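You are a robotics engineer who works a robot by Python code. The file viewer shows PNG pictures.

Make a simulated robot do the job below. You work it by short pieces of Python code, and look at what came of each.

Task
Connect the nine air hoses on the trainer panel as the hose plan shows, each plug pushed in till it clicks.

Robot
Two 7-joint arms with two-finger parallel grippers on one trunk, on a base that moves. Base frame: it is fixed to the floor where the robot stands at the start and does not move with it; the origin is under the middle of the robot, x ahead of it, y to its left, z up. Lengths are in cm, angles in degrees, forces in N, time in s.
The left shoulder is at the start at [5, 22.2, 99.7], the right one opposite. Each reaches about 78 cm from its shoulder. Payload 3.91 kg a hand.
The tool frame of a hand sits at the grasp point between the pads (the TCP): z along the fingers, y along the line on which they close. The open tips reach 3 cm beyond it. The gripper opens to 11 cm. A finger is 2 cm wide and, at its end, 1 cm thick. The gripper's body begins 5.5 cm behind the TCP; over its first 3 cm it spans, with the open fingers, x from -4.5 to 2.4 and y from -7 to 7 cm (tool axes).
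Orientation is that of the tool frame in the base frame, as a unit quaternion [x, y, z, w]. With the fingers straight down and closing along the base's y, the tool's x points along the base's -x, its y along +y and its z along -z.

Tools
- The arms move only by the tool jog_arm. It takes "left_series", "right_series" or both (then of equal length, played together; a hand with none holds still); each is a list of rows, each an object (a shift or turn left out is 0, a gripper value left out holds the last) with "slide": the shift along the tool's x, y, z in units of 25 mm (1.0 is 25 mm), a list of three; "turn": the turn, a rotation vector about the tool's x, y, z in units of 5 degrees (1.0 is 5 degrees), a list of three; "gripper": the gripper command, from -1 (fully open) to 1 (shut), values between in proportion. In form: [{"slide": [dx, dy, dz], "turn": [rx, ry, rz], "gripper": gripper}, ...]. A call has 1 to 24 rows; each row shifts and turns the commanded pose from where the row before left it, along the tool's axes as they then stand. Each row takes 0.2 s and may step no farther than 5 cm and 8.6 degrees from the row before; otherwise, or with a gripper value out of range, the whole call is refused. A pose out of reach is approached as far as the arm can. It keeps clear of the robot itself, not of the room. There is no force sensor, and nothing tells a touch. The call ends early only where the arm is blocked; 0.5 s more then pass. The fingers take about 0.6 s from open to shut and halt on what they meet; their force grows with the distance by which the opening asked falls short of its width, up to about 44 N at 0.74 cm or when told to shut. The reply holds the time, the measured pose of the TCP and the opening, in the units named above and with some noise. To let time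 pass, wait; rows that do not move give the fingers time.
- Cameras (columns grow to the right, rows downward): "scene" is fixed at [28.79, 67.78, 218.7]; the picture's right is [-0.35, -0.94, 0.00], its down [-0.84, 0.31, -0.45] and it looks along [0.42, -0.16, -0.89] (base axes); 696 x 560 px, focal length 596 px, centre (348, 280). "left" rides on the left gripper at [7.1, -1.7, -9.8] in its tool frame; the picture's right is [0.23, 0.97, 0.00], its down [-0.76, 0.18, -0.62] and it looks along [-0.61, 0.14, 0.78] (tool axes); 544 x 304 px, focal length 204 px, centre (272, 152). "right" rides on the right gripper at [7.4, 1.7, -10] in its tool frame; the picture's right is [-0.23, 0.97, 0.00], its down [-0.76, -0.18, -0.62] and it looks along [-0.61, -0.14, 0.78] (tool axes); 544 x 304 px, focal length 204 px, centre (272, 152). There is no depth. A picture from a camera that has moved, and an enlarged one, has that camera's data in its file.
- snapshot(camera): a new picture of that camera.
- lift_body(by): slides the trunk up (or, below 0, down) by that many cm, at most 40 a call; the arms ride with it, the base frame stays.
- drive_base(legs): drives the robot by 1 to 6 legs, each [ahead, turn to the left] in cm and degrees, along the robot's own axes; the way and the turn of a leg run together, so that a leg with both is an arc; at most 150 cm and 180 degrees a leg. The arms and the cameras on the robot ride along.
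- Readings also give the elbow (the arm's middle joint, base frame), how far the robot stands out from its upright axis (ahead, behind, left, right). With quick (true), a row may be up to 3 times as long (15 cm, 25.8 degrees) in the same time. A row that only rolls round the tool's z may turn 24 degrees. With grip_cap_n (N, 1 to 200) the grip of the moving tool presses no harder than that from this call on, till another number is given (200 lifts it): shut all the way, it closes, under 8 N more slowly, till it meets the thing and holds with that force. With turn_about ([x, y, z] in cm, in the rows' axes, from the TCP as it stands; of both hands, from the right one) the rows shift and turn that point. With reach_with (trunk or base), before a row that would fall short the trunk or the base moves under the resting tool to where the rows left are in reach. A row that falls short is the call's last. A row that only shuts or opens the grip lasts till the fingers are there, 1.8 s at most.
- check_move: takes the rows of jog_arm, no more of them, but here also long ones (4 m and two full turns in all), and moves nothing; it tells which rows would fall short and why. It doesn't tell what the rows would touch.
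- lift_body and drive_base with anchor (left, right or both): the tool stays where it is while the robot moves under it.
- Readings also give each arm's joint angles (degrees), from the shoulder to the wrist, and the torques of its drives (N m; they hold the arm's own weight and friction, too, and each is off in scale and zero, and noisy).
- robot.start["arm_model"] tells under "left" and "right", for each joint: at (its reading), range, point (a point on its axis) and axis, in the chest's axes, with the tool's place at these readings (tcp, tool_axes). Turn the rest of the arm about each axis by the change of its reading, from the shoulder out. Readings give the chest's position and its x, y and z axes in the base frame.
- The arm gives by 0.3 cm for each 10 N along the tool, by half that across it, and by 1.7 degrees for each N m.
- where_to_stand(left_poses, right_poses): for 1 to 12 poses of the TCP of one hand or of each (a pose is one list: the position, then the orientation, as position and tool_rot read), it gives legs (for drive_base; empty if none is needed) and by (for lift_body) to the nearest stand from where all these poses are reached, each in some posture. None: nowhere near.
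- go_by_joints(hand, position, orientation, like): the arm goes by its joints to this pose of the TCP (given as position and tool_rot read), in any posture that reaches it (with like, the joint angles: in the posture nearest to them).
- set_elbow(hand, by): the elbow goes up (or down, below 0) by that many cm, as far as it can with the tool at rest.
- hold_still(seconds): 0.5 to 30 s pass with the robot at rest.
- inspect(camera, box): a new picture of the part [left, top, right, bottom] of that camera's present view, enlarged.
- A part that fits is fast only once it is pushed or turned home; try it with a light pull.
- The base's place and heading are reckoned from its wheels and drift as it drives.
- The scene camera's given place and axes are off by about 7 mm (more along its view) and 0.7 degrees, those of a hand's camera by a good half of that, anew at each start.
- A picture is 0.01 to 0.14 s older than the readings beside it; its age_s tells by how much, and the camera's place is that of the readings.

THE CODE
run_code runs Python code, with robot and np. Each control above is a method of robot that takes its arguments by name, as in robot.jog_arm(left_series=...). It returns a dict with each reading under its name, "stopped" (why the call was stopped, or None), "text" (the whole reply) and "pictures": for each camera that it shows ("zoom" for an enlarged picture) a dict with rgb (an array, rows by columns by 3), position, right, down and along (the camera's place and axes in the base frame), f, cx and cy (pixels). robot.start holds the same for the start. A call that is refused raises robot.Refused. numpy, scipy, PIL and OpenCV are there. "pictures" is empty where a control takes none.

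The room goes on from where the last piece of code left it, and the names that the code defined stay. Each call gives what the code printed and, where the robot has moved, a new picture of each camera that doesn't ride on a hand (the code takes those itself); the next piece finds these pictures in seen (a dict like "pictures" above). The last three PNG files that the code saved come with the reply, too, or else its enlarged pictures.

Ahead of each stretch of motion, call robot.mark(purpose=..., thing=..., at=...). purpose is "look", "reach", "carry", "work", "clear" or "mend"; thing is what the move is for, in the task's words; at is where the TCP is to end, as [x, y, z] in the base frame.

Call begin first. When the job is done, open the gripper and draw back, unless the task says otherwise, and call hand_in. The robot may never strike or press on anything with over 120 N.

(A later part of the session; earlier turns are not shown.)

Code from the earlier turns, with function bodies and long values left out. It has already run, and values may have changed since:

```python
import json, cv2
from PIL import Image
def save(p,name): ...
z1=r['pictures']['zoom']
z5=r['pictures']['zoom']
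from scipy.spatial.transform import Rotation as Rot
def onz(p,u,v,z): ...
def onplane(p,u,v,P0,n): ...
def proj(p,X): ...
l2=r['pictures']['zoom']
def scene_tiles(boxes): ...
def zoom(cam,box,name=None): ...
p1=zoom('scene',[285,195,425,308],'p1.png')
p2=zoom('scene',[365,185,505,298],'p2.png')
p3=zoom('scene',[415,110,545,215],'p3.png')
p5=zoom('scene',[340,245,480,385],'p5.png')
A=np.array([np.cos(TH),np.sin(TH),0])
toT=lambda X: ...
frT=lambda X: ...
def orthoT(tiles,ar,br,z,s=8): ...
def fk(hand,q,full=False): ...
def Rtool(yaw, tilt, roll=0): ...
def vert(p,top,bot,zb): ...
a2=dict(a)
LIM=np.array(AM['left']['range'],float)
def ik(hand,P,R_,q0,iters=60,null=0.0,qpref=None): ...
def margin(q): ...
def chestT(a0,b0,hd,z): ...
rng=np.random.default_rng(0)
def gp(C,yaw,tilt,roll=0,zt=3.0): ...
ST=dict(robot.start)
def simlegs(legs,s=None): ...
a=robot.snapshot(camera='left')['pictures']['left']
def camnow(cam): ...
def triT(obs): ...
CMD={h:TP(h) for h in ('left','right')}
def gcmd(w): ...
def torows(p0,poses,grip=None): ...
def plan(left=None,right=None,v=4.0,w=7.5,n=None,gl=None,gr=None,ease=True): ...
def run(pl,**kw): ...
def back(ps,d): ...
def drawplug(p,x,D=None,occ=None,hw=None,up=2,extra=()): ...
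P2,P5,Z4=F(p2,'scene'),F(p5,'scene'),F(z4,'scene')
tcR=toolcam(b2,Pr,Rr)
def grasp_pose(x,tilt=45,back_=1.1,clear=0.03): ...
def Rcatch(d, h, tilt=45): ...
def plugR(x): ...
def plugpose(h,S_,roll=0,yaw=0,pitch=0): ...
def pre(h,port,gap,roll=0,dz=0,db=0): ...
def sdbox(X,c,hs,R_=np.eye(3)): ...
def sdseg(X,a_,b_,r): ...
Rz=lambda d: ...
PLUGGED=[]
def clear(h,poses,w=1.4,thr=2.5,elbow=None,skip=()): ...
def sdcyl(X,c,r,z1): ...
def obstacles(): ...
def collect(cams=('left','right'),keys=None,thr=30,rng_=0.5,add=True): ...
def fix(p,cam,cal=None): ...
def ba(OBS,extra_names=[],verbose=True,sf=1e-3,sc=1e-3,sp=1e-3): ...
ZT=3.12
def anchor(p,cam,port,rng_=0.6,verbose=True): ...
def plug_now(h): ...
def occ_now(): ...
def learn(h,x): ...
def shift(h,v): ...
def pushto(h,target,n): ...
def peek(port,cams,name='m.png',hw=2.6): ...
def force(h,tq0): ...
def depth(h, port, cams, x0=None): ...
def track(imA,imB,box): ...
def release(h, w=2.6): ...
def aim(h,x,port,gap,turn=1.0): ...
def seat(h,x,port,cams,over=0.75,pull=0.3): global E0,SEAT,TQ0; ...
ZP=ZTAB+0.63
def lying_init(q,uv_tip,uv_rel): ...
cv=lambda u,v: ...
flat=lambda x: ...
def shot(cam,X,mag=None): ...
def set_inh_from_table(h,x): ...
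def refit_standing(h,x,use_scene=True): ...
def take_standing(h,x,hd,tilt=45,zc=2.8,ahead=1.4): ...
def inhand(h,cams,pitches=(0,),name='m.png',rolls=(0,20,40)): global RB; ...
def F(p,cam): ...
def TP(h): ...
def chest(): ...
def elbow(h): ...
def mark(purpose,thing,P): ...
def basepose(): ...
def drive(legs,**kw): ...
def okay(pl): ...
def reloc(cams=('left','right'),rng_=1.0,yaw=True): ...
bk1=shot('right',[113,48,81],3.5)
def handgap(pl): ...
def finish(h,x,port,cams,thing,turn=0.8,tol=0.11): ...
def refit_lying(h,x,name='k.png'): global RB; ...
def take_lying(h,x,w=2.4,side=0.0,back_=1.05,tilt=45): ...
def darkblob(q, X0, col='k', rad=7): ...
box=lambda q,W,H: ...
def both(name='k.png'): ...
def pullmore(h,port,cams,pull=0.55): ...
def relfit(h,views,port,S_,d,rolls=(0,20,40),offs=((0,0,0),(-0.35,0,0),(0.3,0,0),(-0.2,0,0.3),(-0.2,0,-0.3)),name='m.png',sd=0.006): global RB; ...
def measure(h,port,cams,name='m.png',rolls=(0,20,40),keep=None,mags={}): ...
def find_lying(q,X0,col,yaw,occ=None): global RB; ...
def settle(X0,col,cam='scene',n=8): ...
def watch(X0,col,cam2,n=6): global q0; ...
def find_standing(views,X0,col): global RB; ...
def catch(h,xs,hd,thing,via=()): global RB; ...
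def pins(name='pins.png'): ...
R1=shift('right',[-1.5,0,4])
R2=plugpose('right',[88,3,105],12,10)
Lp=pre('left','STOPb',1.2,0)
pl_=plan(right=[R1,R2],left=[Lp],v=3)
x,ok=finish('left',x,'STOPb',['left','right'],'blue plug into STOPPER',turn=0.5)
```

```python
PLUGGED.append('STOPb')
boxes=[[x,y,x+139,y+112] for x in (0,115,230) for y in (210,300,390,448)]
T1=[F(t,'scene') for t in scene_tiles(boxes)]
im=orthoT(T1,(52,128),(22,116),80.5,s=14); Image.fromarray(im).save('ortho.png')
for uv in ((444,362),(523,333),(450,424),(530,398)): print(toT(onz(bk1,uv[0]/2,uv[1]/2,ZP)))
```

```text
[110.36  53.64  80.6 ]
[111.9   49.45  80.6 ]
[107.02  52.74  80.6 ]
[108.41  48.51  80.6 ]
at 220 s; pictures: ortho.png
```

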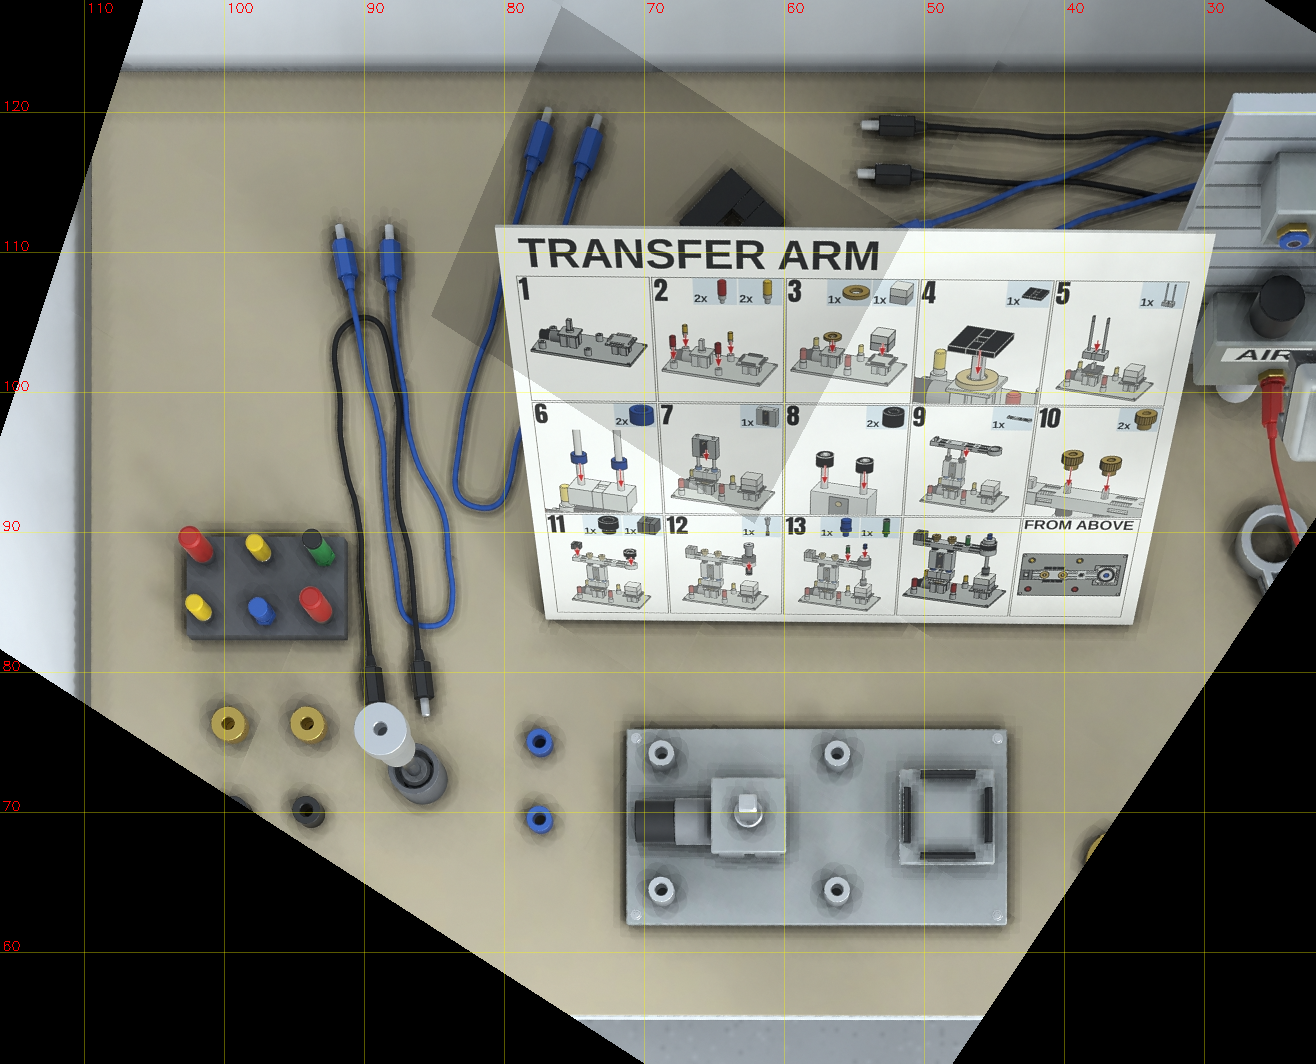

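```python
P1,Z5,Z1=F(p1,'scene'),F(z5,'scene'),F(z1,'scene')
print('panel corner front',triT([(P1,24,180),(bk1,193/2,48/2)]))
print('sheet TR',triT([(Z5,625,205),(bk1,370/2,302/2)]))
print('sheet TL',toT(onz(Z4,264,127,105.6)),'BL',toT(onz(Z4,401,320,80.3)))
L2_=F(l2,'left'); print('tall top',triT([(Z4,329,452),(F(a2 if False else a,'left') if False else Z4,329,452)]) if False else vert(Z4,(329,452),(366,463),82.5))
print('panel TR',toT(onz(F(p3,'scene'),605,2,111.5)))
for aa in (104,106,108): print('plan',aa,toT(onplane(Z1,66,308,frT([aa,0,0]),A)),toT(onplane(Z1,614,40,frT([aa,0,0]),A)),'post',toT(onplane(Z1,44,263,frT([aa+3,0,0]),A)))
print('plan tri',ST['clock'])
b4=camnow('right'); a4=camnow('left'); Image.fromarray(np.hstack([a4['rgb'],b4['rgb']])).save('k.png')
_=zoom('scene',[270,80,400,260],'k2.png')
```

```text
panel corner front (array([102.26,  35.55, 112.84]), [array([ 3.6, 10.7]), array([ -1.3, -10.5])])
sheet TR (array([ 98.42,  34.99, 106.22]), [array([-0.6, -1.3]), array([0.2, 1.4])])
sheet TL [ 99.38  76.38 105.6 ] BL [84.39 76.42 80.3 ]
tall top (array([73.06, 85.21, 82.5 ]), array([72.93, 85.37, 94.89]))
panel TR [101.96 -29.4  111.5 ]
plan 104 [104.    24.12 138.73] [104.   -20.69 138.58] post [107.    23.85 139.83]
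plan 106 [106.    22.95 136.12] [106.   -23.3  135.97] post [109.    22.72 137.38]
plan 108 [108.    21.78 133.51] [108.   -25.91 133.36] post [111.    21.6  134.92]
plan tri 219.7
at 220 s; pictures: k.png, k2.png
```

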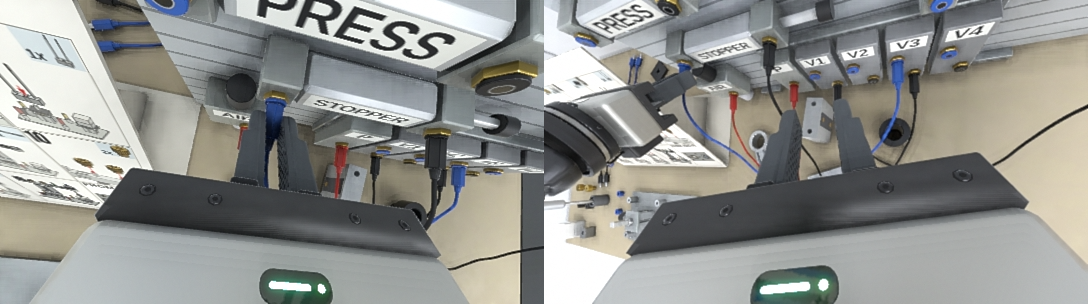

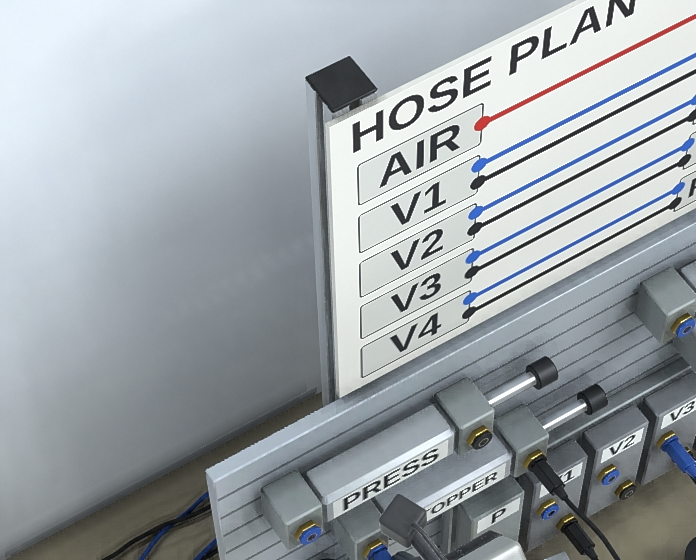

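```python
_obs1=obstacles
def obstacles():
    O=_obs1()
    O['plan']=lambda X:sdbox(X,[106,2.5,110.5],[2.7,24,31])
    O['panel']=lambda X:np.minimum(sdbox(X,[100.3,1,96],[2,32,14]),sdbox(X,[103.2,3,96.3],[1.3,33,16.4]))
    O['sheet']=lambda X:np.minimum(sdbox(X,[91.3,55.8,93],[0.4,21,15.2],Rot.from_euler('y',30.6,degrees=True).as_matrix()),sdbox(X,[92,55.8,80],[8.5,21,0.5]))
    O['tall']=lambda X:sdcyl(X,[72.9,85.8],2.2,95.2)
    O['pegs']=lambda X:np.minimum(sdbox(X,[86,97,81],[3.9,6,1.2]),sdbox(X,[86.3,97,83],[3,5,3.6]))
    O['plate']=lambda X:sdbox(X,[69,57.5,84],[7,13.5,5])
    O['blackpart']=lambda X:sdcyl(X,[111.5,63.7],3.6,84)
    O['wall']=lambda X:122.8-X[:,0]; O['wall2']=lambda X:109.7-X[:,1]
    return O
def armclear(h,q,ch):
    P,R_,pts,axs=fk(h,q,True); W=lambda X:X@ch[1].T+ch[0]; O=obstacles()
    X1=W(np.linspace(pts[5],pts[3],14)); X2=W(np.linspace(pts[3],pts[1],10)); out={}
    for on,f in O.items(): out[on]=min(f(X1).min()-4.4,f(X2).min()-5.2)
    k=min(out,key=out.get); return round(float(out[k]),1),k,np.round(W(pts[3]))
def ikscan(h,ps,ch,n=60,show=4):
    Pc=ch[1].T@(ps[0]-ch[0]); Rc_=ch[1].T@ps[1]; out=[]
    for i in range(n):
        q,e=ik(h,Pc,Rc_,rng.uniform(LIM[:,0],LIM[:,1])*0.8,iters=40)
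        if e<0.05: out.append((q,)+armclear(h,q,ch))
    out.sort(key=lambda t:-min(margin(t[0])/5,t[1]))
    if not out: print('   none')
    for t in out[:show]: print('  ',np.round(t[0]),'m',round(margin(t[0])),t[1:])
    return out
FAR={'KL':[78.2,85.8,ZP,183,0,0],'BL1':[110.8,91.6,ZP,8,0,0],'BL2':[119.2,77.1,ZP,-14,0,0]}
for nm_,tilt in (('KL',35),('BL1',45),('BL2',45)):
    G=grasp_pose(np.array(FAR[nm_]),tilt,1.1,0.03); print(nm_,G[0]); clear('left',[back(G,7),G],2.4,thr=4)
    for stand in ((34.5,66,-80,123),(34.5,74,-90,123)):
        print(' stand',stand); ikscan('left',G,chestT(*stand),show=3)
```

```text
KL [81.09 85.95 83.1 ]
left clear: {'finger-pegs': (2.04, 1), 'finger-table': (0.03, 1), 'finger-tall': (3.39, 1), 'body-sheet': (3.84, 1), 'body-pegs': (0.19, 1), 'cam-tall': (3.97, 1)}
 stand (34.5, 66, -80, 123)
   [ -17.   92. -104.   80.   27.   53.  138.] m 34 (4.0, 'sheet', array([ 86.,  71., 122.]))
   [-28.  92. -94.  80.  28.  54. 138.] m 34 (4.0, 'sheet', array([ 87.,  71., 122.]))
   [ -14.   92. -107.   80.   27.   53.  139.] m 33 (4.0, 'sheet', array([ 86.,  71., 122.]))
 stand (34.5, 74, -90, 123)
   [-32.  91. -93.  84.  38.  55. 136.] m 34 (3.8, 'sheet', array([ 87.,  70., 122.]))
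   [  -9.   91. -116.   84.   37.   55.  136.] m 31 (3.8, 'sheet', array([ 87.,  70., 122.]))
   [-35.  91. -90.  84.  38.  55. 136.] m 31 (3.8, 'sheet', array([ 87.,  70., 122.]))
BL1 [107.53  91.14  82.88]
left clear: {'finger-table': (0.04, 1)}
 stand (34.5, 66, -80, 123)
   [ 127.   97.  113.   64.  138.   37. -126.] m 26 (4.6, 'sheet', array([ 85.,  74., 119.]))
   [129.  97. 111.  64. -42. -38.  55.] m 36 (4.5, 'sheet', array([ 85.,  74., 119.]))
   [131.  97. 108.  64. -42. -38.  55.] m 39 (4.5, 'sheet', array([ 85.,  74., 119.]))
 stand (34.5, 74, -90, 123)
   [-41.  83. -86.  70. -33. -40.  58.] m 25 (4.1, 'sheet', array([ 86.,  73., 118.]))
   [-39.  83. -88.  70. -33. -40.  58.] m 27 (4.0, 'sheet', array([ 86.,  73., 118.]))
   [-39.  83. -88.  70. -33. -40.  58.] m 27 (4.0, 'sheet', array([ 86.,  73., 118.]))
BL2 [115.99  77.9   82.88]
left clear: {'wrist-sheet': (1.13, 0), 'finger-table': (0.04, 1), 'finger-wall': (3.37, 1)}
 stand (34.5, 66, -80, 123)
   [ 127.  131. -140.   47.  -79.   16.  -20.] m 7 (0.4, 'sheet', array([ 78.,  83., 111.]))
   [ 133.  135. -130.   47.  -94.   22.  -19.] m 12 (0.3, 'sheet', array([ 77.,  82., 108.]))
   [-48.  46.  49.  47. -92.  21. -19.] m 18 (0.3, 'sheet', array([ 77.,  82., 109.]))
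 stand (34.5, 74, -90, 123)
   [-40.  35.  70.  50.  60. -31. 168.] m 4 (0.6, 'sheet', array([ 75.,  83., 105.]))
   [-64.  49.  36.  50. -84.   9.   3.] m 2 (1.0, 'sheet', array([ 80.,  85., 113.]))
   [ -34.   34.   78.   50. -127.   35.  -17.] m 32 (0.2, 'sheet', array([ 75.,  82., 103.]))
at 220 s; pictures: none, as the robot has not moved
```

```python
_obs2=obstacles
def obstacles():
    O=_obs2()
    O['pegs']=lambda X:np.min([sdbox(X,[85.8,96.7,80.7],[3.8,5.8,0.8]),sdcyl(X,[88.1,92.4],0.9,86.2),sdcyl(X,[84.1,92.7],1.1,85.2),sdbox(X,[86.3,99,83],[3,3,3.4])],0); return O
for nm_,tilt,dy in (('KL',33,0),('BL1',45,0),('BL2',45,-15)):
    G=grasp_pose(np.array(FAR[nm_])+[0,0,0,dy,0,0],tilt,1.1,0.03); print(nm_,G[0]); clear('left',[back(G,7),G],2.4,thr=4)
    for stand in ((35,62,-45,114.8),(36,70,-50,114.8)):
        print(' stand',stand); ikscan('left',G,chestT(*stand),show=3)
FAR.update({'BB1':[110.8,52.4,ZP,110,0,0],'BB2':[107.4,51.5,ZP,108,0,0],'KBB':[115.5,53.4,ZP,90,0,0]})
for nm_,tilt,dy,roll in (('BB1',25,-10,-8),('KBB',25,-20,-10),('KBB',30,-35,-10)):
    x_=np.array(FAR[nm_])+[0,0,0,dy,0,0]; d=np.array([np.cos(np.radians(x_[3])),np.sin(np.radians(x_[3])),0]); G=gp(x_[:3]-d*1.2+[0,0,0.2],x_[3],tilt,roll,ZT)
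    print(nm_,G[0],'wrist',G[0]-19*G[1][:,2]); clear('left',[back(G,7),G],2.4,thr=4)
    for stand in ((37,30,-55,123.5),):
        print(' stand',stand); ikscan('left',G,chestT(*stand),show=3)
```

```text
KL [81.   85.95 83.13]
left clear: {'finger-pegs': (2.08, 1), 'finger-table': (0.03, 1), 'finger-tall': (3.37, 1), 'body-sheet': (3.86, 1), 'body-pegs': (1.44, 1), 'cam-tall': (3.47, 1)}
 stand (35, 62, -45, 114.8)
   [ 57. 103. -97.  96. 115. -78.  30.] m 37 (5.6, 'sheet', array([ 72.,  98., 117.]))
   [ -0. 107. -55.  96. 131. -65.  21.] m 33 (5.6, 'sheet', array([ 75.,  94., 122.]))
   [ 27. 104. -74.  96. 122. -72.  26.] m 42 (5.6, 'sheet', array([ 74.,  96., 120.]))
 stand (36, 70, -50, 114.8)
   [  6. 107. -57. 105. 128. -62.  33.] m 36 (5.6, 'sheet', array([ 79.,  99., 122.]))
   [  5. 107. -57. 105. 129. -61.  33.] m 35 (5.6, 'sheet', array([ 79.,  99., 122.]))
   [   4.  107.  -56.  105.  -51.   61. -147.] m 25 (5.7, 'sheet', array([ 79.,  99., 122.]))
BL1 [107.53  91.14  82.88]
left clear: {'finger-table': (0.04, 1)}
 stand (35, 62, -45, 114.8)
   [ 38.  97. -85.  83.  27. -23. -78.] m 50 (7.4, 'pegs', array([ 75.,  96., 116.]))
   [ 48.  97. -94.  83.  28. -23. -81.] m 50 (7.4, 'pegs', array([ 74.,  96., 116.]))
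   [ 26.  98. -75.  83.  25. -22. -74.] m 49 (7.4, 'pegs', array([ 75.,  96., 117.]))
 stand (36, 70, -50, 114.8)
   [-18. 106. -43.  93.  14. -29. -44.] m 41 (7.3, 'pegs', array([ 81.,  96., 121.]))
   [-34. 112. -36.  93.   6. -28. -27.] m 32 (7.3, 'pegs', array([ 82.,  93., 122.]))
   [  0. 102. -55.  93.  18. -31. -56.] m 45 (6.0, 'wall2', array([ 80.,  99., 119.]))
BL2 [116.31  78.7   82.88]
left clear: {'finger-table': (0.04, 1), 'finger-wall': (2.81, 1)}
 stand (35, 62, -45, 114.8)
   [ 27.  74. -45.  50. -67.  26. -31.] m 48 (5.6, 'sheet', array([ 78.,  90., 107.]))
   [ 38.  76. -62.  50. 123. -23. 145.] m 27 (5.5, 'sheet', array([ 79.,  90., 108.]))
   [ 50.  77. -81.  50. -45.  21. -40.] m 48 (5.4, 'sheet', array([ 79.,  90., 110.]))
 stand (36, 70, -50, 114.8)
   [ 32.  81. -60.  63. -85.  17.  -0.] m 61 (6.9, 'sheet', array([ 81.,  96., 110.]))
   [ 52.  82. -85.  63. -77.  14.  -2.] m 61 (6.8, 'sheet', array([ 82.,  95., 111.]))
   [   2.   65.   -1.   63. -109.   35.   -5.] m 55 (5.6, 'tall', array([ 78.,  96., 102.]))
BB1 [110.85  49.85  83.6 ] wrist [109.88  41.53 100.65]
left clear: {'body-panel': (2.93, 0), 'wrist-panel': (0.71, 0), 'finger-table': (0.13, 1)}
 stand (37, 30, -55, 123.5)
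   [  75.   64. -146.   38.  -61.   54.  129.] m 1 (-2.1, 'sheet', array([ 87.,  43., 118.]))
   [  75.   64. -146.   38.  119.  -54.  -51.] m 1 (-2.1, 'sheet', array([ 87.,  43., 118.]))
   [  75.   64. -146.   38.  119.  -54.  -51.] m 1 (-2.1, 'sheet', array([ 87.,  43., 118.]))
KBB [114.18  51.2   83.58] wrist [108.62  44.68 100.54]
left clear: {'wrist-panel': (1.4, 0), 'wrist-sheet': (2.69, 0), 'finger-table': (0.05, 1)}
 stand (37, 30, -55, 123.5)
   [  77.   70. -146.   44.  -69.   36.  107.] m 1 (-2.3, 'sheet', array([ 87.,  46., 119.]))
   [  72.   72. -136.   44.  -77.   39.  109.] m 11 (-2.5, 'sheet', array([ 86.,  47., 119.]))
   [  77.   45.  147.   44. -144.  -29. -119.] m 0 (-2.9, 'sheet', array([ 87.,  35., 117.]))
KBB [113.53  51.41  83.46] wrist [105.74  45.27  99.67]
left clear: {'wrist-panel': (1.89, 0), 'wrist-sheet': (-0.4, 0), 'finger-table': (-0.02, 1)}
 stand (37, 30, -55, 123.5)
   [   5.   42.   36.   55.    5.  -67. -110.] m 48 (-3.8, 'sheet', array([ 77.,  48., 102.]))
   [  -0.   48.   26.   55. -164.   65.   78.] m 0 (-3.9, 'sheet', array([ 78.,  50., 104.]))
   [  -0.   48.   27.   55.   15.  -65. -102.] m 50 (-3.9, 'sheet', array([ 78.,  50., 104.]))
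at 220 s; pictures: none, as the robot has not moved
```

```python
def rp(P,R_):
    c,Rc_=chest(); return (np.array([c[0],c[1],0])+Rc_@np.array(P,float),Rc_@R_)
def smooth(poses,p0,k=7):
    # moving average over k rows: rounds corners and cancels the hose's swing
    seq=[p0]*(k-1)+list(poses)+[poses[-1]]*(k-1); out=[]
    for i in range(len(seq)-k+1):
        w=seq[i:i+k]; out.append((np.mean([p[0] for p in w],0),Rot.from_matrix([p[1] for p in w]).mean().as_matrix()))
    return out
def splan(left=None,right=None,v=4.5,w=8.3,k=7,gl=None,gr=None):
    pl=plan(left=left,right=right,v=v,w=w,ease=False); out={}
    for h in pl:
        poses=smooth(pl[h][0],CMD[h],k); g={'left':gl,'right':gr}[h]
        out[h]=(poses,torows(CMD[h],poses,None if g is None else [g]*len(poses)))
    return out
def okay(pl):
    # checks the whole way, thinned to 24 rows if it is longer
    n=len(next(iter(pl.values()))[0]); idx=list(range(n)) if n<=24 else sorted(set(np.round(np.linspace(0,n-1,24)).astype(int)))
    r=robot.check_move(**{h+'_series':torows(CMD[h],[x[0][i] for i in idx]) for h,x in pl.items()}); ok='every row' in r['text']
    if not ok: print(n,r['text'])
    return ok
mark('clear','blue plug at STOPPER',[84,27,110]); release('left',2.6)
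LT=rp([34,30,113],Rtool(-128,12)); RT=rp([33,-20,108],Rcatch([0,0,-1],35))
L1=shift('left',[-2,0,4]); L2=plugpose('left',[82,28,110],0,-35)
pl_=plan(left=[L1,L2,LT],right=[RT],v=4,w=8,gl=gcmd(2.6),gr=gcmd(3.2)); print(LT[0],RT[0],len(pl_['left'][0]),okay(pl_)); handgap(pl_); clear('left',pl_['left'][0],2.6,thr=3); clear('right',pl_['right'][0],3.2,thr=4)
P,R_=gp([62,-9,114],125,45,0,ZT); q=dict(tcR); q['position']=frT(P+R_@tcR['position'])
for k in('right','down','along'): q[k]=frT(R_@tcR[k])
print('leg of the table behind',toT(onz(q,152.5,167.5,0)))
```

```text
left err [0.06 0.02 0.03] [-0.11 -0.09  0.12] open 2.57 q [ 108.   18. -118.   78.   74.  -40. -124.] elb [ 56.  39. 123.]
19 left hand would fall short: row 6, 7, 8, 9, 10, 11, 12, 13, 14, 15, 16, 17, 18 (row 6: joint 7 at its end (1 is at the shoulder); short by 0.5 cm and 1.0 degrees; another posture of the arm reaches the last pose; with reach_with the robot looks for a place from which the rows are in reach)
right hand would fall short: row 15, 16, 17, 18, 19 (row 15: joint 4, 6, 7 at its end (1 is at the shoulder); short by 0.7 cm and 6.0 degrees; the last pose is in reach with the trunk moved by -10.0 cm; with reach_with the robot looks for a place from which the rows are in reach)
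[ 57.29  40.16 113.  ] [ 72.02  -7.63 108.  ] 19 False
hand gap [15.4, 15.4, 17.4, 18.9, 20.4, 22.6, 25.3, 27.5, 29.3, 31.0, 33.0, 34.8, 36.4, 37.5, 38.6, 39.7, 40.2, 40.6, 41.0]
left clear: {'finger-panel': (2.31, 0), 'finger-ports': (1.59, 0), 'finger-plugSTOPb': (0.57, 0)}
right clear: {}
leg of the table behind [-31.55 -53.82   0.  ]
at 220 s; pictures: scene
```

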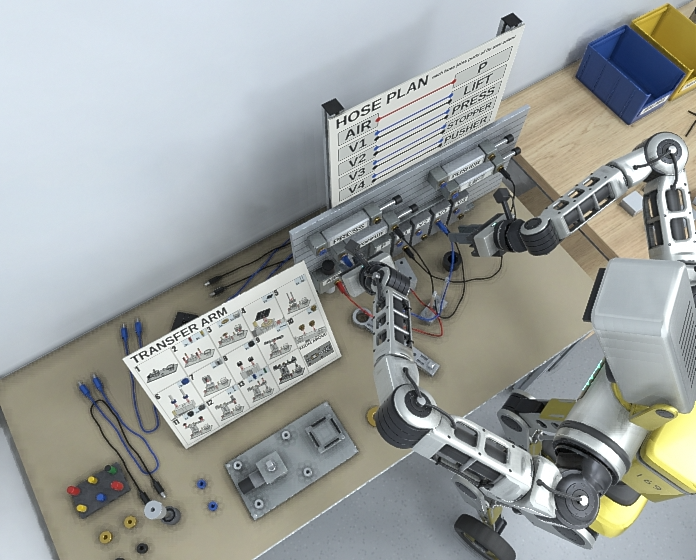

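```python
LT=rp([36,30,114],Rtool(165,15))
L2=(np.array([80,30,113.]),Rtool(40,30)); L3=(np.array([70,37,114.]),Rtool(115,18))
pl_=plan(left=[L1,L2,L3,LT],v=4,w=8.4); print(len(pl_['left'][0]),okay(pl_)); handgap(pl_); clear('left',pl_['left'][0],2.6,thr=3)
print(simlegs([[0,-108.4],[-61,0],[0,45]]))
```

```text
25 True
hand gap [15.0, 14.2, 13.9, 14.2, 14.9, 15.9, 17.1, 17.9, 18.9, 19.9, 20.6, 21.5, 22.6, 23.9, 25.0, 26.1, 27.0, 27.9, 28.8, 29.4, 30.0, 30.9, 31.8, 32.8, 33.4]
left clear: {'finger-panel': (2.41, 0), 'finger-ports': (1.79, 0), 'finger-plugSTOPb': (0.7, 0)}
(array([34.4 , 62.14]), np.float64(-45.00000000000001))
at 220 s; pictures: scene
```

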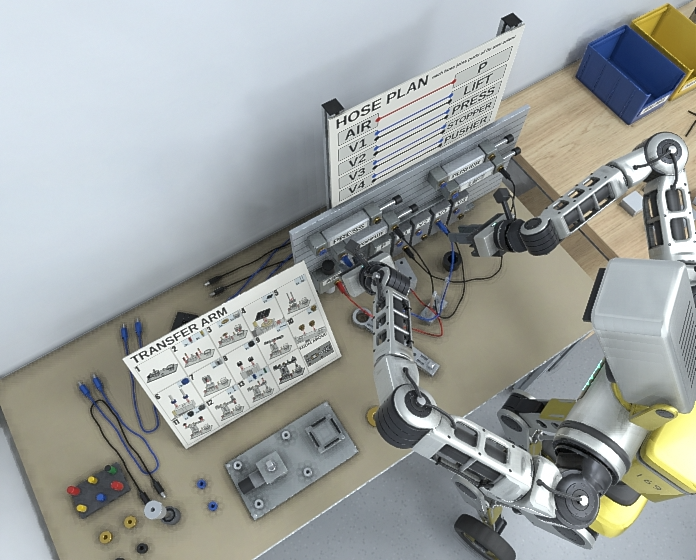

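```python
import inspect as _i
print(TP('left'),TP('right'),chest())
```

```text
(array([ 93.82,  25.06, 101.25]), array([[ 0.71, -0.01,  0.7 ],
       [-0.  , -1.  , -0.01],
       [ 0.7 ,  0.  , -0.71]])) (array([ 84.51,   1.74, 107.13]), array([[ 0.7 ,  0.17,  0.69],
       [-0.03, -0.96,  0.27],
       [ 0.71, -0.21, -0.67]])) (array([ 34.41,   1.01, 114.85]), array([[ 0.95, -0.31,  0.  ],
       [ 0.31,  0.95,  0.  ],
       [ 0.  ,  0.  ,  1.  ]]))
at 220 s; pictures: none, as the robot has not moved
```

```python
print(LT[0])
r=run(pl_)
save(camnow('scene'),'s.png')
```

```text
[ 59.19  40.79 114.  ]
left err [0.05 0.18 0.06] [ 0.05 -0.28  0.02] open 2.57 q [ 147.   52. -131.  101.  128. -106.   23.] elb [ 36.  49. 130.]
at 226 s; pictures: scene, s.png
```

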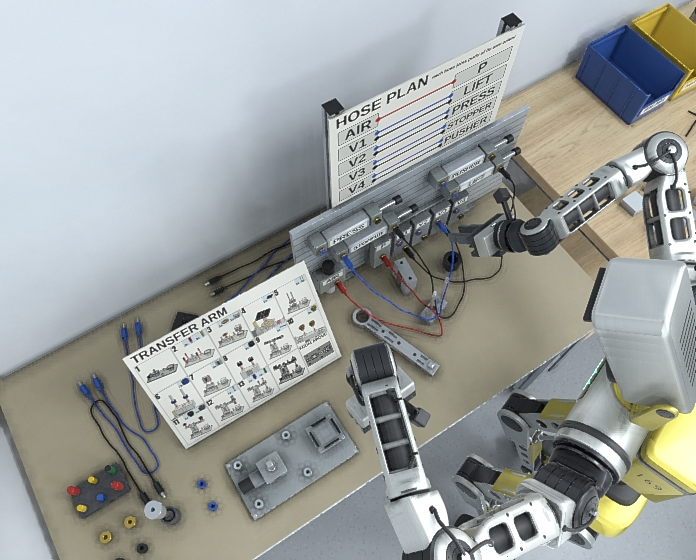

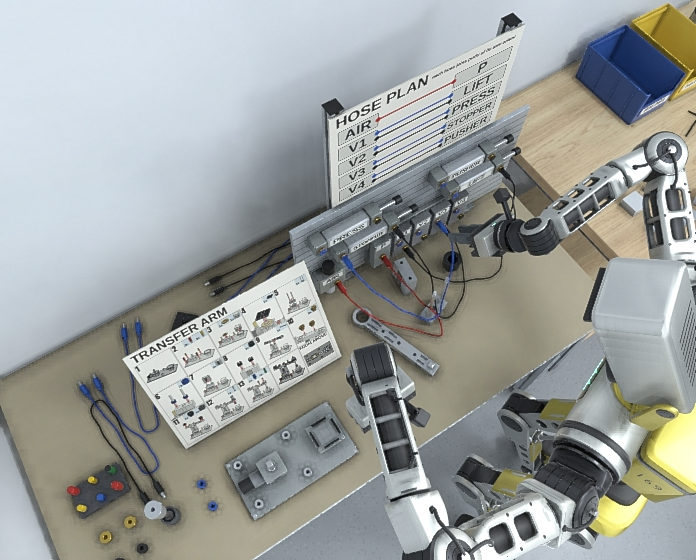

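```python
p=zoom('scene',[50,300,224,540],'a.png'); p=zoom('scene',[190,220,320,325],'b.png'); p=zoom('scene',[300,170,530,355],'c.png')
print(FAR, basepose(), ST['stands out'], elbow('left'), elbow('right'))
```

```text
{'KL': [78.2, 85.8, 80.6, 183, 0, 0], 'BL1': [110.8, 91.6, 80.6, 8, 0, 0], 'BL2': [119.2, 77.1, 80.6, -14, 0, 0], 'BB1': [110.8, 52.4, 80.6, 110, 0, 0], 'BB2': [107.4, 51.5, 80.6, 108, 0, 0], 'KBB': [115.5, 53.4, 80.6, 90, 0, 0]} (array([34.37,  1.19,  0.  ]), array([[ 0.95, -0.31,  0.  ],
       [ 0.31,  0.95,  0.  ],
       [ 0.  ,  0.  ,  1.  ]])) [50.9, 29.3, 52.2, 49.1] [ 36.04  48.88 130.36] [ 70.69 -31.73 125.64]
at 226 s; pictures: a.png, b.png, c.png
```

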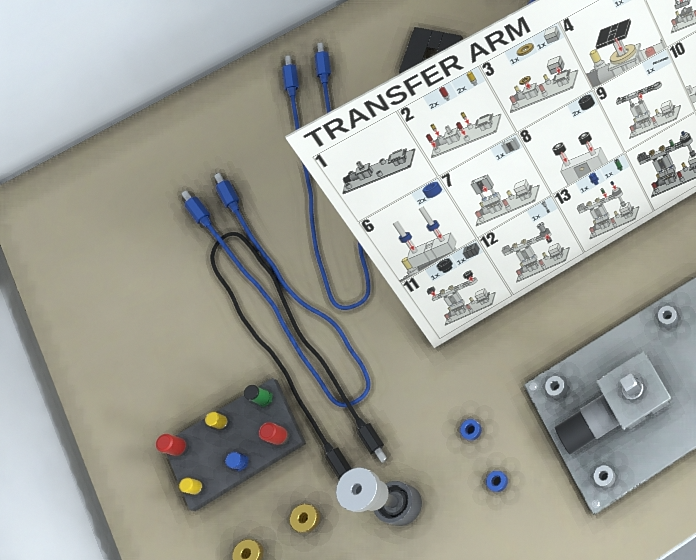

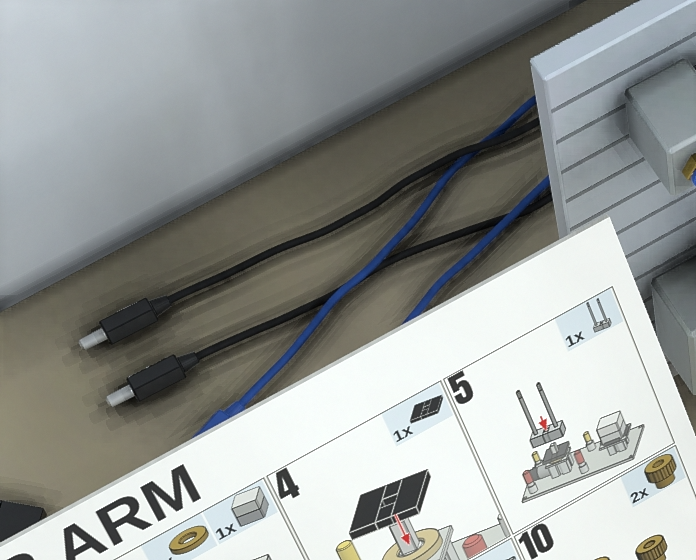

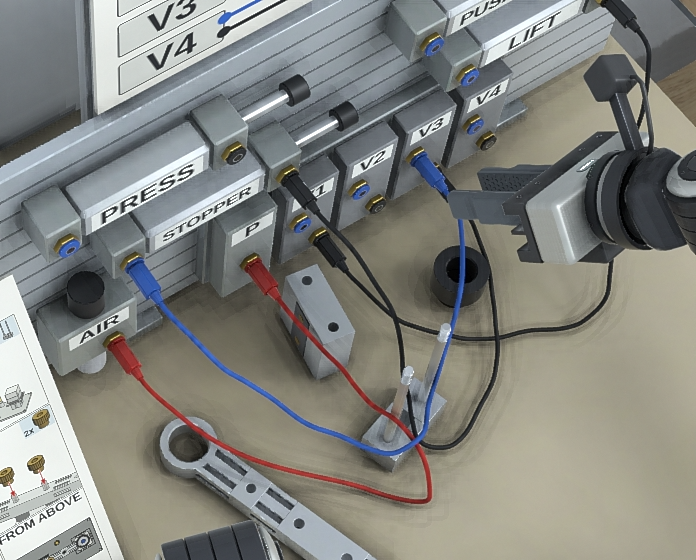

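```python
p=zoom('scene',[66,362,182,455],'a.png'); p=zoom('scene',[90,430,206,523],'b.png')
ta=F(zoom('scene',[66,362,182,455]),'scene'); tb=F(zoom('scene',[90,430,206,523]),'scene'); tc=F(zoom('scene',[90,300,206,393]),'scene'); td=F(zoom('scene',[0,300,260,560]),'scene')
Image.fromarray(orthoT([td,tc,ta,tb],(65,125),(60,110),80.3,14)).save('c.png')
```

```text
at 226 s; pictures: a.png, b.png, c.png
```

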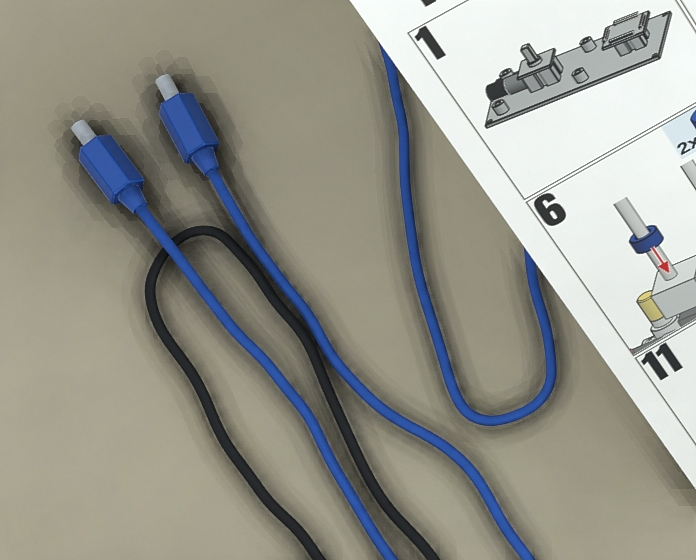

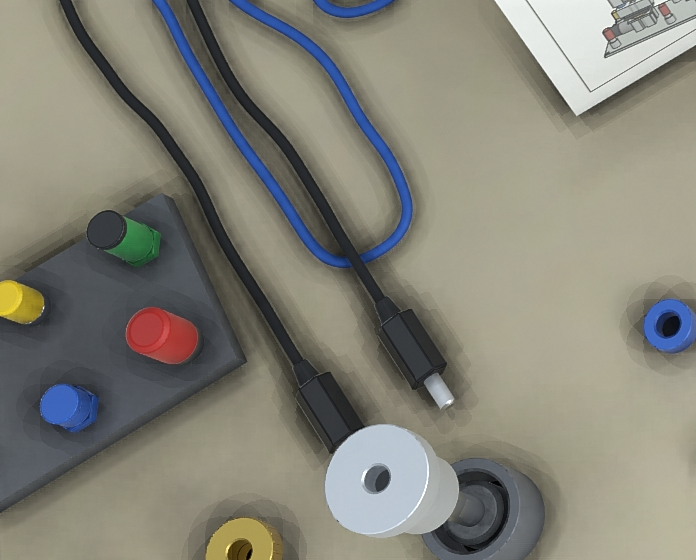

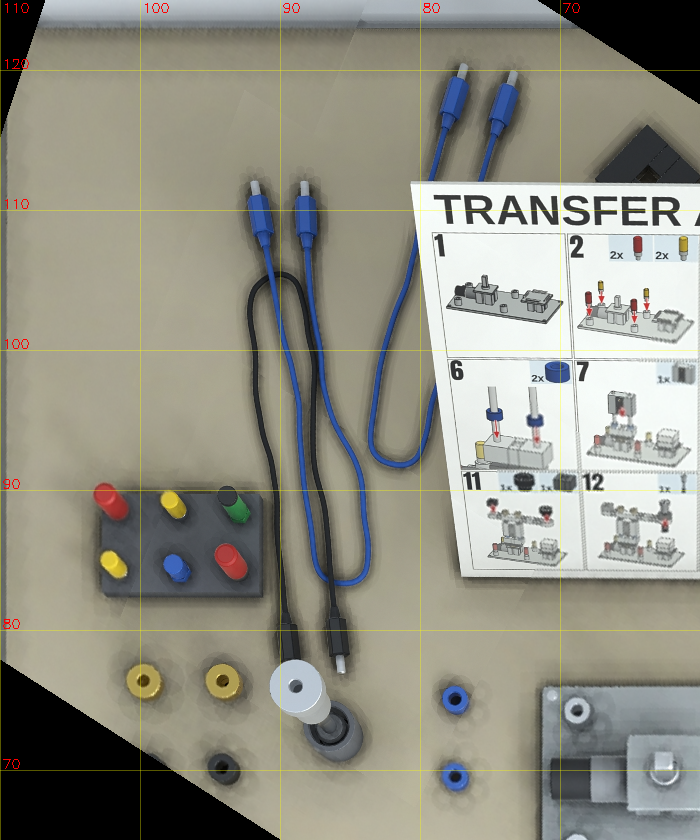

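```python
legs=[[0,-108.4],[-61,0],[0,45]]
print(simlegs(legs))
xk=np.array(FAR['KL'],float); Gk=grasp_pose(xk,33,1.05); print(Gk[0])
mark('reach','black air hose',Gk[0])
r=drive(legs); print(r['stopped'],TP('left')[0],TP('right')[0],elbow('left'),elbow('right'))
both()
```

```text
(array([34.4 , 62.14]), np.float64(-45.00000000000001))
[80.95 85.94 83.13]
base [34.6 62.5] -45.4 out [51.0, 29.3, 52.2, 49.2]
None [ 81.49  57.86 114.  ] [ 57.7   17.94 107.14] [ 78.38  81.78 130.24] [ 21.63  15.53 125.31]
at 236 s; pictures: scene, k.png
```

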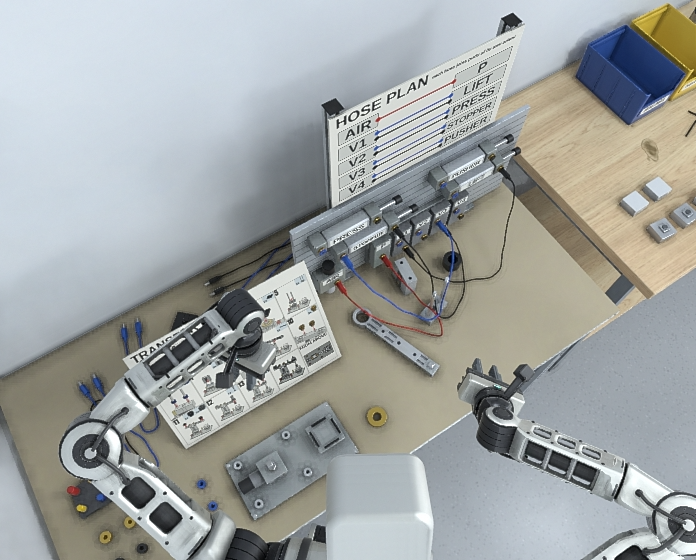

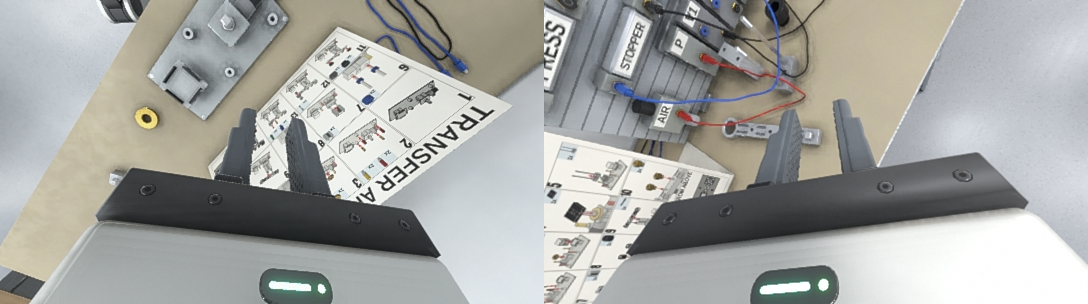

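```python
RB=np.eye(3)
x=find_lying(tb,[79.5,85.9],'k',183); print(x); xk=x.copy()
Image.fromarray(drawplug(tb,x,None,None)).save('k.png')
Gk=grasp_pose(xk,33,1.05)
w1=(np.array([86,80,107.]),Rtool(170,28)); 
pl=plan(left=[w1,back(Gk,8)],v=3.5,gl=gcmd(2.4))
print(okay(pl),len(pl['left'][0])); clear('left',pl['left'][0],2.4,3.5); clear('left',[back(Gk,4),Gk],2.4,3.5)
ikscan('left',Gk,chest())
```

```text
best [ 78.12  85.72  80.6  186.42   0.03   3.51] d [-0.99 -0.11  0.  ] scores [np.float64(32.5), np.float64(11.3), np.float64(8.7)]
[ 78.12  85.72  80.6  186.42   0.03   3.51]
14 left hand would fall short: row 5, 6, 7, 8 (row 5: joint 3, 6 at its end (1 is at the shoulder); short by 2.6 cm and 6.0 degrees; another posture of the arm reaches the last pose; with reach_with the robot looks for a place from which the rows are in reach)
False 14
left clear: {'finger-pegs': (3.31, 13)}
left clear: {'finger-table': (0.03, 1), 'finger-pegs': (2.1, 1), 'finger-tall': (3.15, 1), 'body-pegs': (1.25, 1), 'cam-tall': (3.36, 1)}
   [ 11. 106. -63.  95. 129. -67.  24.] m 35 (6.4, 'sheet', array([ 74.,  95., 121.]))
   [ 13. 105. -65.  95. 128. -68.  25.] m 36 (6.4, 'sheet', array([ 74.,  95., 121.]))
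   [ 53. 103. -94.  95. 118. -76.  31.] m 39 (6.4, 'sheet', array([ 72.,  98., 118.]))
   [ 40. 103. -84.  95. 121. -73.  29.] m 42 (6.4, 'sheet', array([ 73.,  97., 119.]))
at 236 s; pictures: scene, k.png
```

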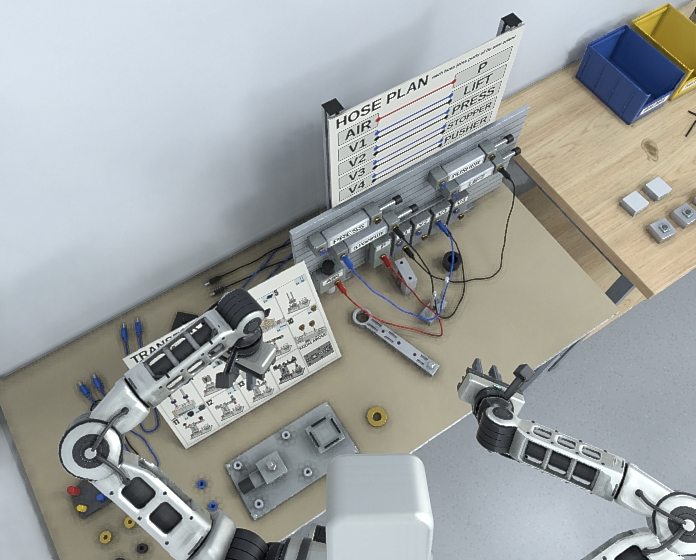

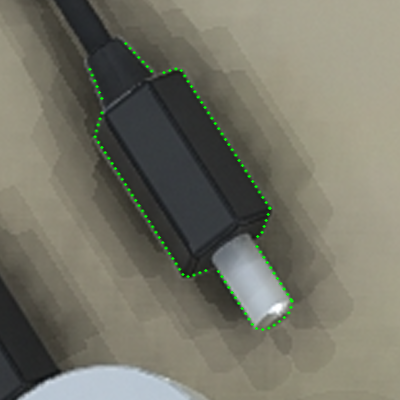

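```python
xg=xk*[1,1,1,1,0,0]; xg[3]=184.5
Gk=grasp_pose(xg,31,1.05); clear('left',[back(Gk,4),Gk],2.4,3.5)
for ws in ([(np.array([83,76,106.]),Rtool(150,8))],[(np.array([84,74,105.]),Rtool(140,12))],[(np.array([82,72,106.]),Rtool(150,5)),(np.array([84,83,99.]),Rtool(180,15))]):
    pl=plan(left=ws+[back(Gk,8)],v=3.5,gl=gcmd(2.4))
    print(okay(pl),len(pl['left'][0])); clear('left',pl['left'][0],2.4,3.5)
```

```text
left clear: {'finger-table': (0.03, 1), 'finger-pegs': (2.19, 1), 'finger-tall': (3.18, 1), 'body-pegs': (1.47, 1), 'cam-tall': (2.83, 1)}
13 left hand would fall short: row 5, 6, 7, 8, 9, 10 (row 5: joint 1, 3, 6 at its end (1 is at the shoulder); short by 2.0 cm and 3.0 degrees; another posture of the arm reaches the last pose; with reach_with the robot looks for a place from which the rows are in reach)
False 13
left clear: {}
13 left hand would fall short: row 5, 6, 7, 8, 9, 10 (row 5: joint 3, 6 at its end (1 is at the shoulder); short by 1.4 cm and 2.0 degrees; another posture of the arm reaches the last pose; with reach_with the robot looks for a place from which the rows are in reach)
False 13
left clear: {}
True 13
left clear: {}
at 236 s; pictures: scene
```

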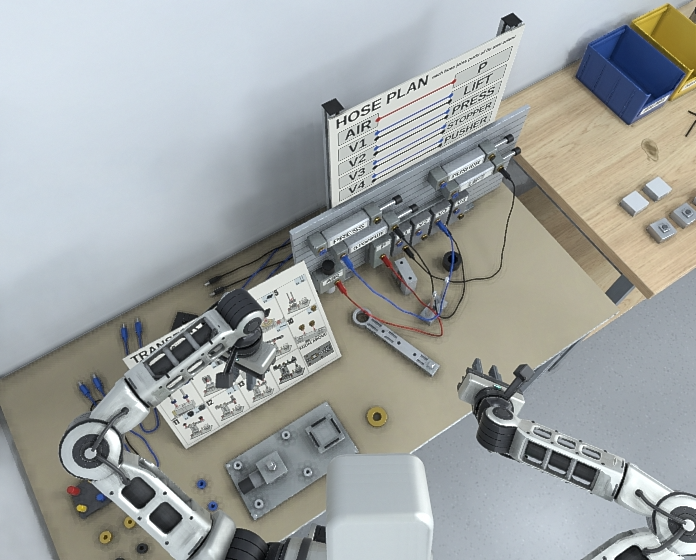

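```python
r=run(pl); print(r['stopped'])
x1=refit_lying('left',xk); print(x1-xk)
save(camnow('left'),'l.png')
```

```text
left err [ -3.22 -16.8   17.5 ] [ -6.5  -24.03 -39.87] open 2.38 q [ 149.   90. -124.  121.  108. -115.   45.] elb [ 76.  94. 116.]
None
best [ 78.32  85.61  80.6  188.6    0.     8.2 ] d [-0.99 -0.15  0.  ] scores [np.float64(11.1)]
[ 0.2  -0.1   0.    2.18 -0.03  4.69]
at 238 s; pictures: scene, k.png, l.png
```

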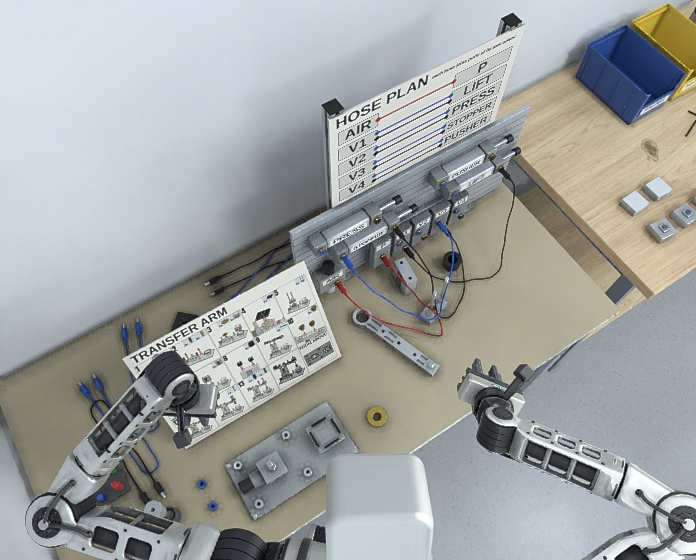

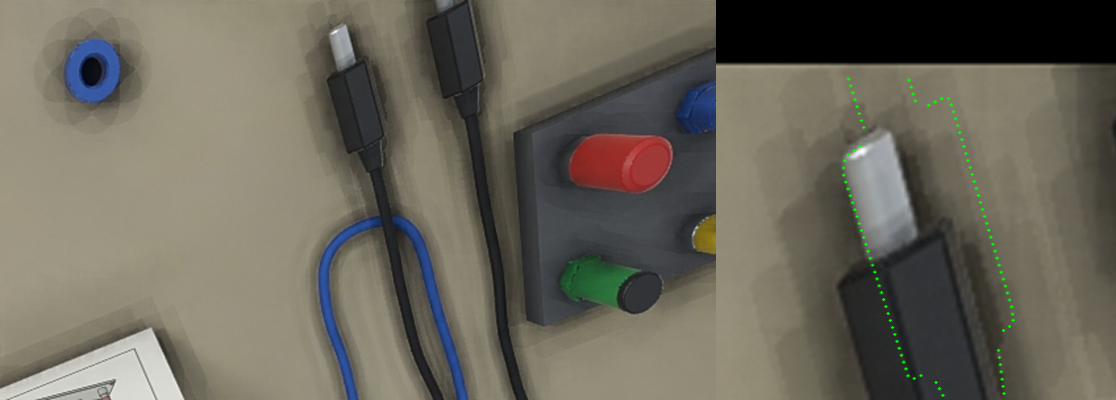

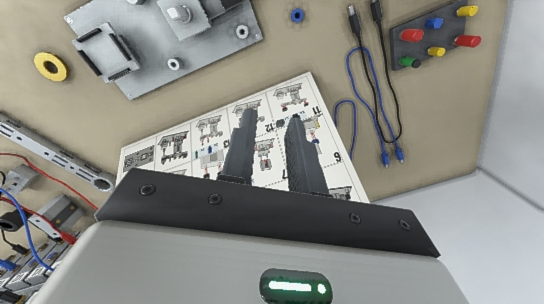

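```python
print(r['text'][:900]); CMD['left']=TP('left'); print(CMD['left']); print(LIM.T)
o=ikscan('left',CMD['left'],chest(),n=80,show=10)
o=ikscan('left',back(Gk,8),chest(),n=80,show=10)
```

```text
clock: 237.5
left_position: [65.17, 84.99, 107.52]
left_tool_rot: [0.205, 0.977, 0.014, -0.056]
left_opening: 2.38
left_joint angles: [148.7, 90.0, -124.5, 121.4, 107.9, -115.3, 44.9]
left_joint torques: [4.02, -8.26, 4.71, -1.29, 0.01, -0.12, -0.05]
left_elbow: [54.77, 107.87, 116.17]
left hand out of reach, approached as far as the arm can: row 5 (row 5: joint 1, 3, 6 at its end (1 is at the shoulder); short by 2.2 cm and 4.0 degrees)
right_position: [52.66, 29.59, 107.12]
right_tool_rot: [0.841, -0.362, 0.399, 0.048]
right_opening: 2.55
right_joint angles: [120.2, 46.1, -113.2, 126.5, -122.4, 68.0, 103.1]
right_joint torques: [10.45, -2.55, 3.74, -1.04, -0.52, 0.07, -0.01]
right_elbow: [17.98, 19.21, 125.46]
left joints allow a turn about the tool's z of: [210.0, -120.0]
trunk travel left (down, up): [-39.2, 9.1]
robot x, y, heading: [20.65, 68.24, -33.2]
stands out: [50.9, 29.3, 58.1
(array([ 81.65,  69.45, 107.52]), array([[-0.8 ,  0.59, -0.09],
       [ 0.58,  0.81,  0.07],
       [ 0.12,  0.  , -0.99]]))
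[[ -66.  -23. -147.    2. -164. -115. -172.]
 [ 170.  147.  147.  144.  164.  115.  172.]]
   [ 13. 124. -10. 121. 124. -84.  30.] m 23 (11.2, 'wall2', array([ 70.,  93., 131.]))
   [  14.  122.  -10.  121.  -57.   86. -149.] m 23 (10.8, 'wall2', array([ 71.,  94., 130.]))
   [ 17. 113.  -7. 121. 118. -93.  35.] m 22 (9.7, 'wall2', array([ 72.,  95., 127.]))
   [ 13. 126. -11. 121. 126. -82.  28.] m 21 (11.6, 'wall2', array([ 70.,  93., 132.]))
   [ 11. 131. -13. 121. 129. -78.  25.] m 16 (12.9, 'wall2', array([ 69.,  92., 134.]))
   [  6. 144. -18. 121. 140. -67.  14.] m 3 (17.1, 'wall2', array([ 66.,  87., 139.]))
   [ 86. -22.  62. 121.  72. 114.  85.] m 1 (19.9, 'plate', array([ 67.,  48., 114.]))
   [  12.   90.   11.  121.  108. -115.   45.] m 0 (10.4, 'wall2', array([ 76.,  94., 116.]))
   [ 85. -21.  61. 121.  72. 115.  85.] m 0 (19.4, 'plate', array([ 67.,  48., 114.]))
   [  5. 147. -19. 121. 142. -66.  12.] m 0 (18.1, 'wall2', array([ 66.,  86., 140.]))
   [ 35. 107. -69.  92. 122. -85.  28.] m 30 (6.4, 'sheet', array([ 72.,  97., 121.]))
   [ 44. 106. -75.  92. 119. -87.  29.] m 28 (6.4, 'sheet', array([ 72.,  98., 120.]))
   [ 50. 106. -79.  92. 117. -89.  30.] m 26 (6.3, 'wall2', array([ 71.,  98., 119.]))
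   [ -3. 115. -49.  92. 139. -72.  17.] m 25 (6.4, 'sheet', array([ 75.,  93., 126.]))
   [103.  23. 115.  92.  51.  79. 130.] m 32 (4.9, 'sheet', array([ 82.,  65., 120.]))
   [102.  23. 115.  92.  51.  79. 130.] m 32 (4.8, 'sheet', array([ 82.,  65., 120.]))
   [ 102.   23.  114.   92. -128.  -79.  -50.] m 33 (4.8, 'sheet', array([ 82.,  65., 120.]))
   [  62.  105.  -87.   92.  -66.   92. -148.] m 23 (5.8, 'wall2', array([ 71.,  99., 118.]))
   [ -6. 116. -48.  92. 141. -71.  16.] m 23 (6.4, 'sheet', array([ 75.,  92., 127.]))
   [ 96.  21. 111.  92.  57.  84. 126.] m 31 (4.5, 'sheet', array([ 82.,  64., 117.]))
at 238 s; pictures: none, as the robot has not moved
```

```python
def jsim(h,q1,q0=None,n=14,w=2.4,thr=4):
    q0=np.array(ST[h+'_joint angles']) if q0 is None else q0; ch=chest(); ps=[]
    for t in np.linspace(0,1,n):
        q=q0+(q1-q0)*t; P,R_=fk(h,q)[:2]; ps.append((ch[1]@P+ch[0],ch[1]@R_)); 
        print('  ',np.round(ps[-1][0]),np.round(ps[-1][1][:,2],2),armclear(h,q,ch))
    clear(h,ps,w,thr)
ch=chest(); T=back(Gk,9); q1,e=ik('left',ch[1].T@(T[0]-ch[0]),ch[1].T@T[1],np.array([35,107,-69,92,122,-85,28.])); print(q1,e); jsim('left',q1)
```

```text
[ 35.36 106.91 -67.51  90.98 121.56 -86.72  27.91] 1.6227922712746554e-05
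   [ 82.  69. 108.] [-0.09  0.07 -0.99] (10.4, 'wall2', array([ 76.,  94., 116.]))
   [ 82.  70. 106.] [-0.18  0.05 -0.98] (10.1, 'wall2', array([ 76.,  94., 115.]))
   [ 82.  70. 104.] [-0.26  0.03 -0.97] (9.7, 'wall2', array([ 76.,  95., 115.]))
   [ 82.  70. 102.] [-0.33  0.01 -0.94] (9.2, 'wall2', array([ 75.,  95., 114.]))
   [ 82.  71. 100.] [-0.39 -0.01 -0.92] (8.7, 'wall2', array([ 75.,  96., 114.]))
   [82. 72. 99.] [-0.44 -0.03 -0.9 ] (7.9, 'sheet', array([ 74.,  96., 114.]))
   [83. 73. 97.] [-0.48 -0.05 -0.88] (5.8, 'sheet', array([ 74.,  97., 115.]))
   [83. 75. 96.] [-0.51 -0.07 -0.86] (4.1, 'sheet', array([ 73.,  97., 115.]))
   [83. 77. 94.] [-0.53 -0.08 -0.85] (2.7, 'sheet', array([ 73.,  98., 116.]))
   [83. 78. 93.] [-0.53 -0.09 -0.84] (2.4, 'sheet', array([ 72.,  98., 117.]))
   [84. 80. 92.] [-0.54 -0.09 -0.84] (2.9, 'sheet', array([ 72.,  98., 118.]))
   [84. 82. 92.] [-0.53 -0.08 -0.84] (3.9, 'sheet', array([ 72.,  98., 119.]))
   [85. 84. 91.] [-0.53 -0.07 -0.85] (5.2, 'sheet', array([ 72.,  98., 120.]))
   [85. 86. 91.] [-0.51 -0.04 -0.86] (6.4, 'sheet', array([ 72.,  97., 121.]))
left clear: {'body-sheet': (1.96, 9), 'wrist-sheet': (2.2, 9), 'finger-pegs': (3.99, 13)}
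at 238 s; pictures: none, as the robot has not moved
```

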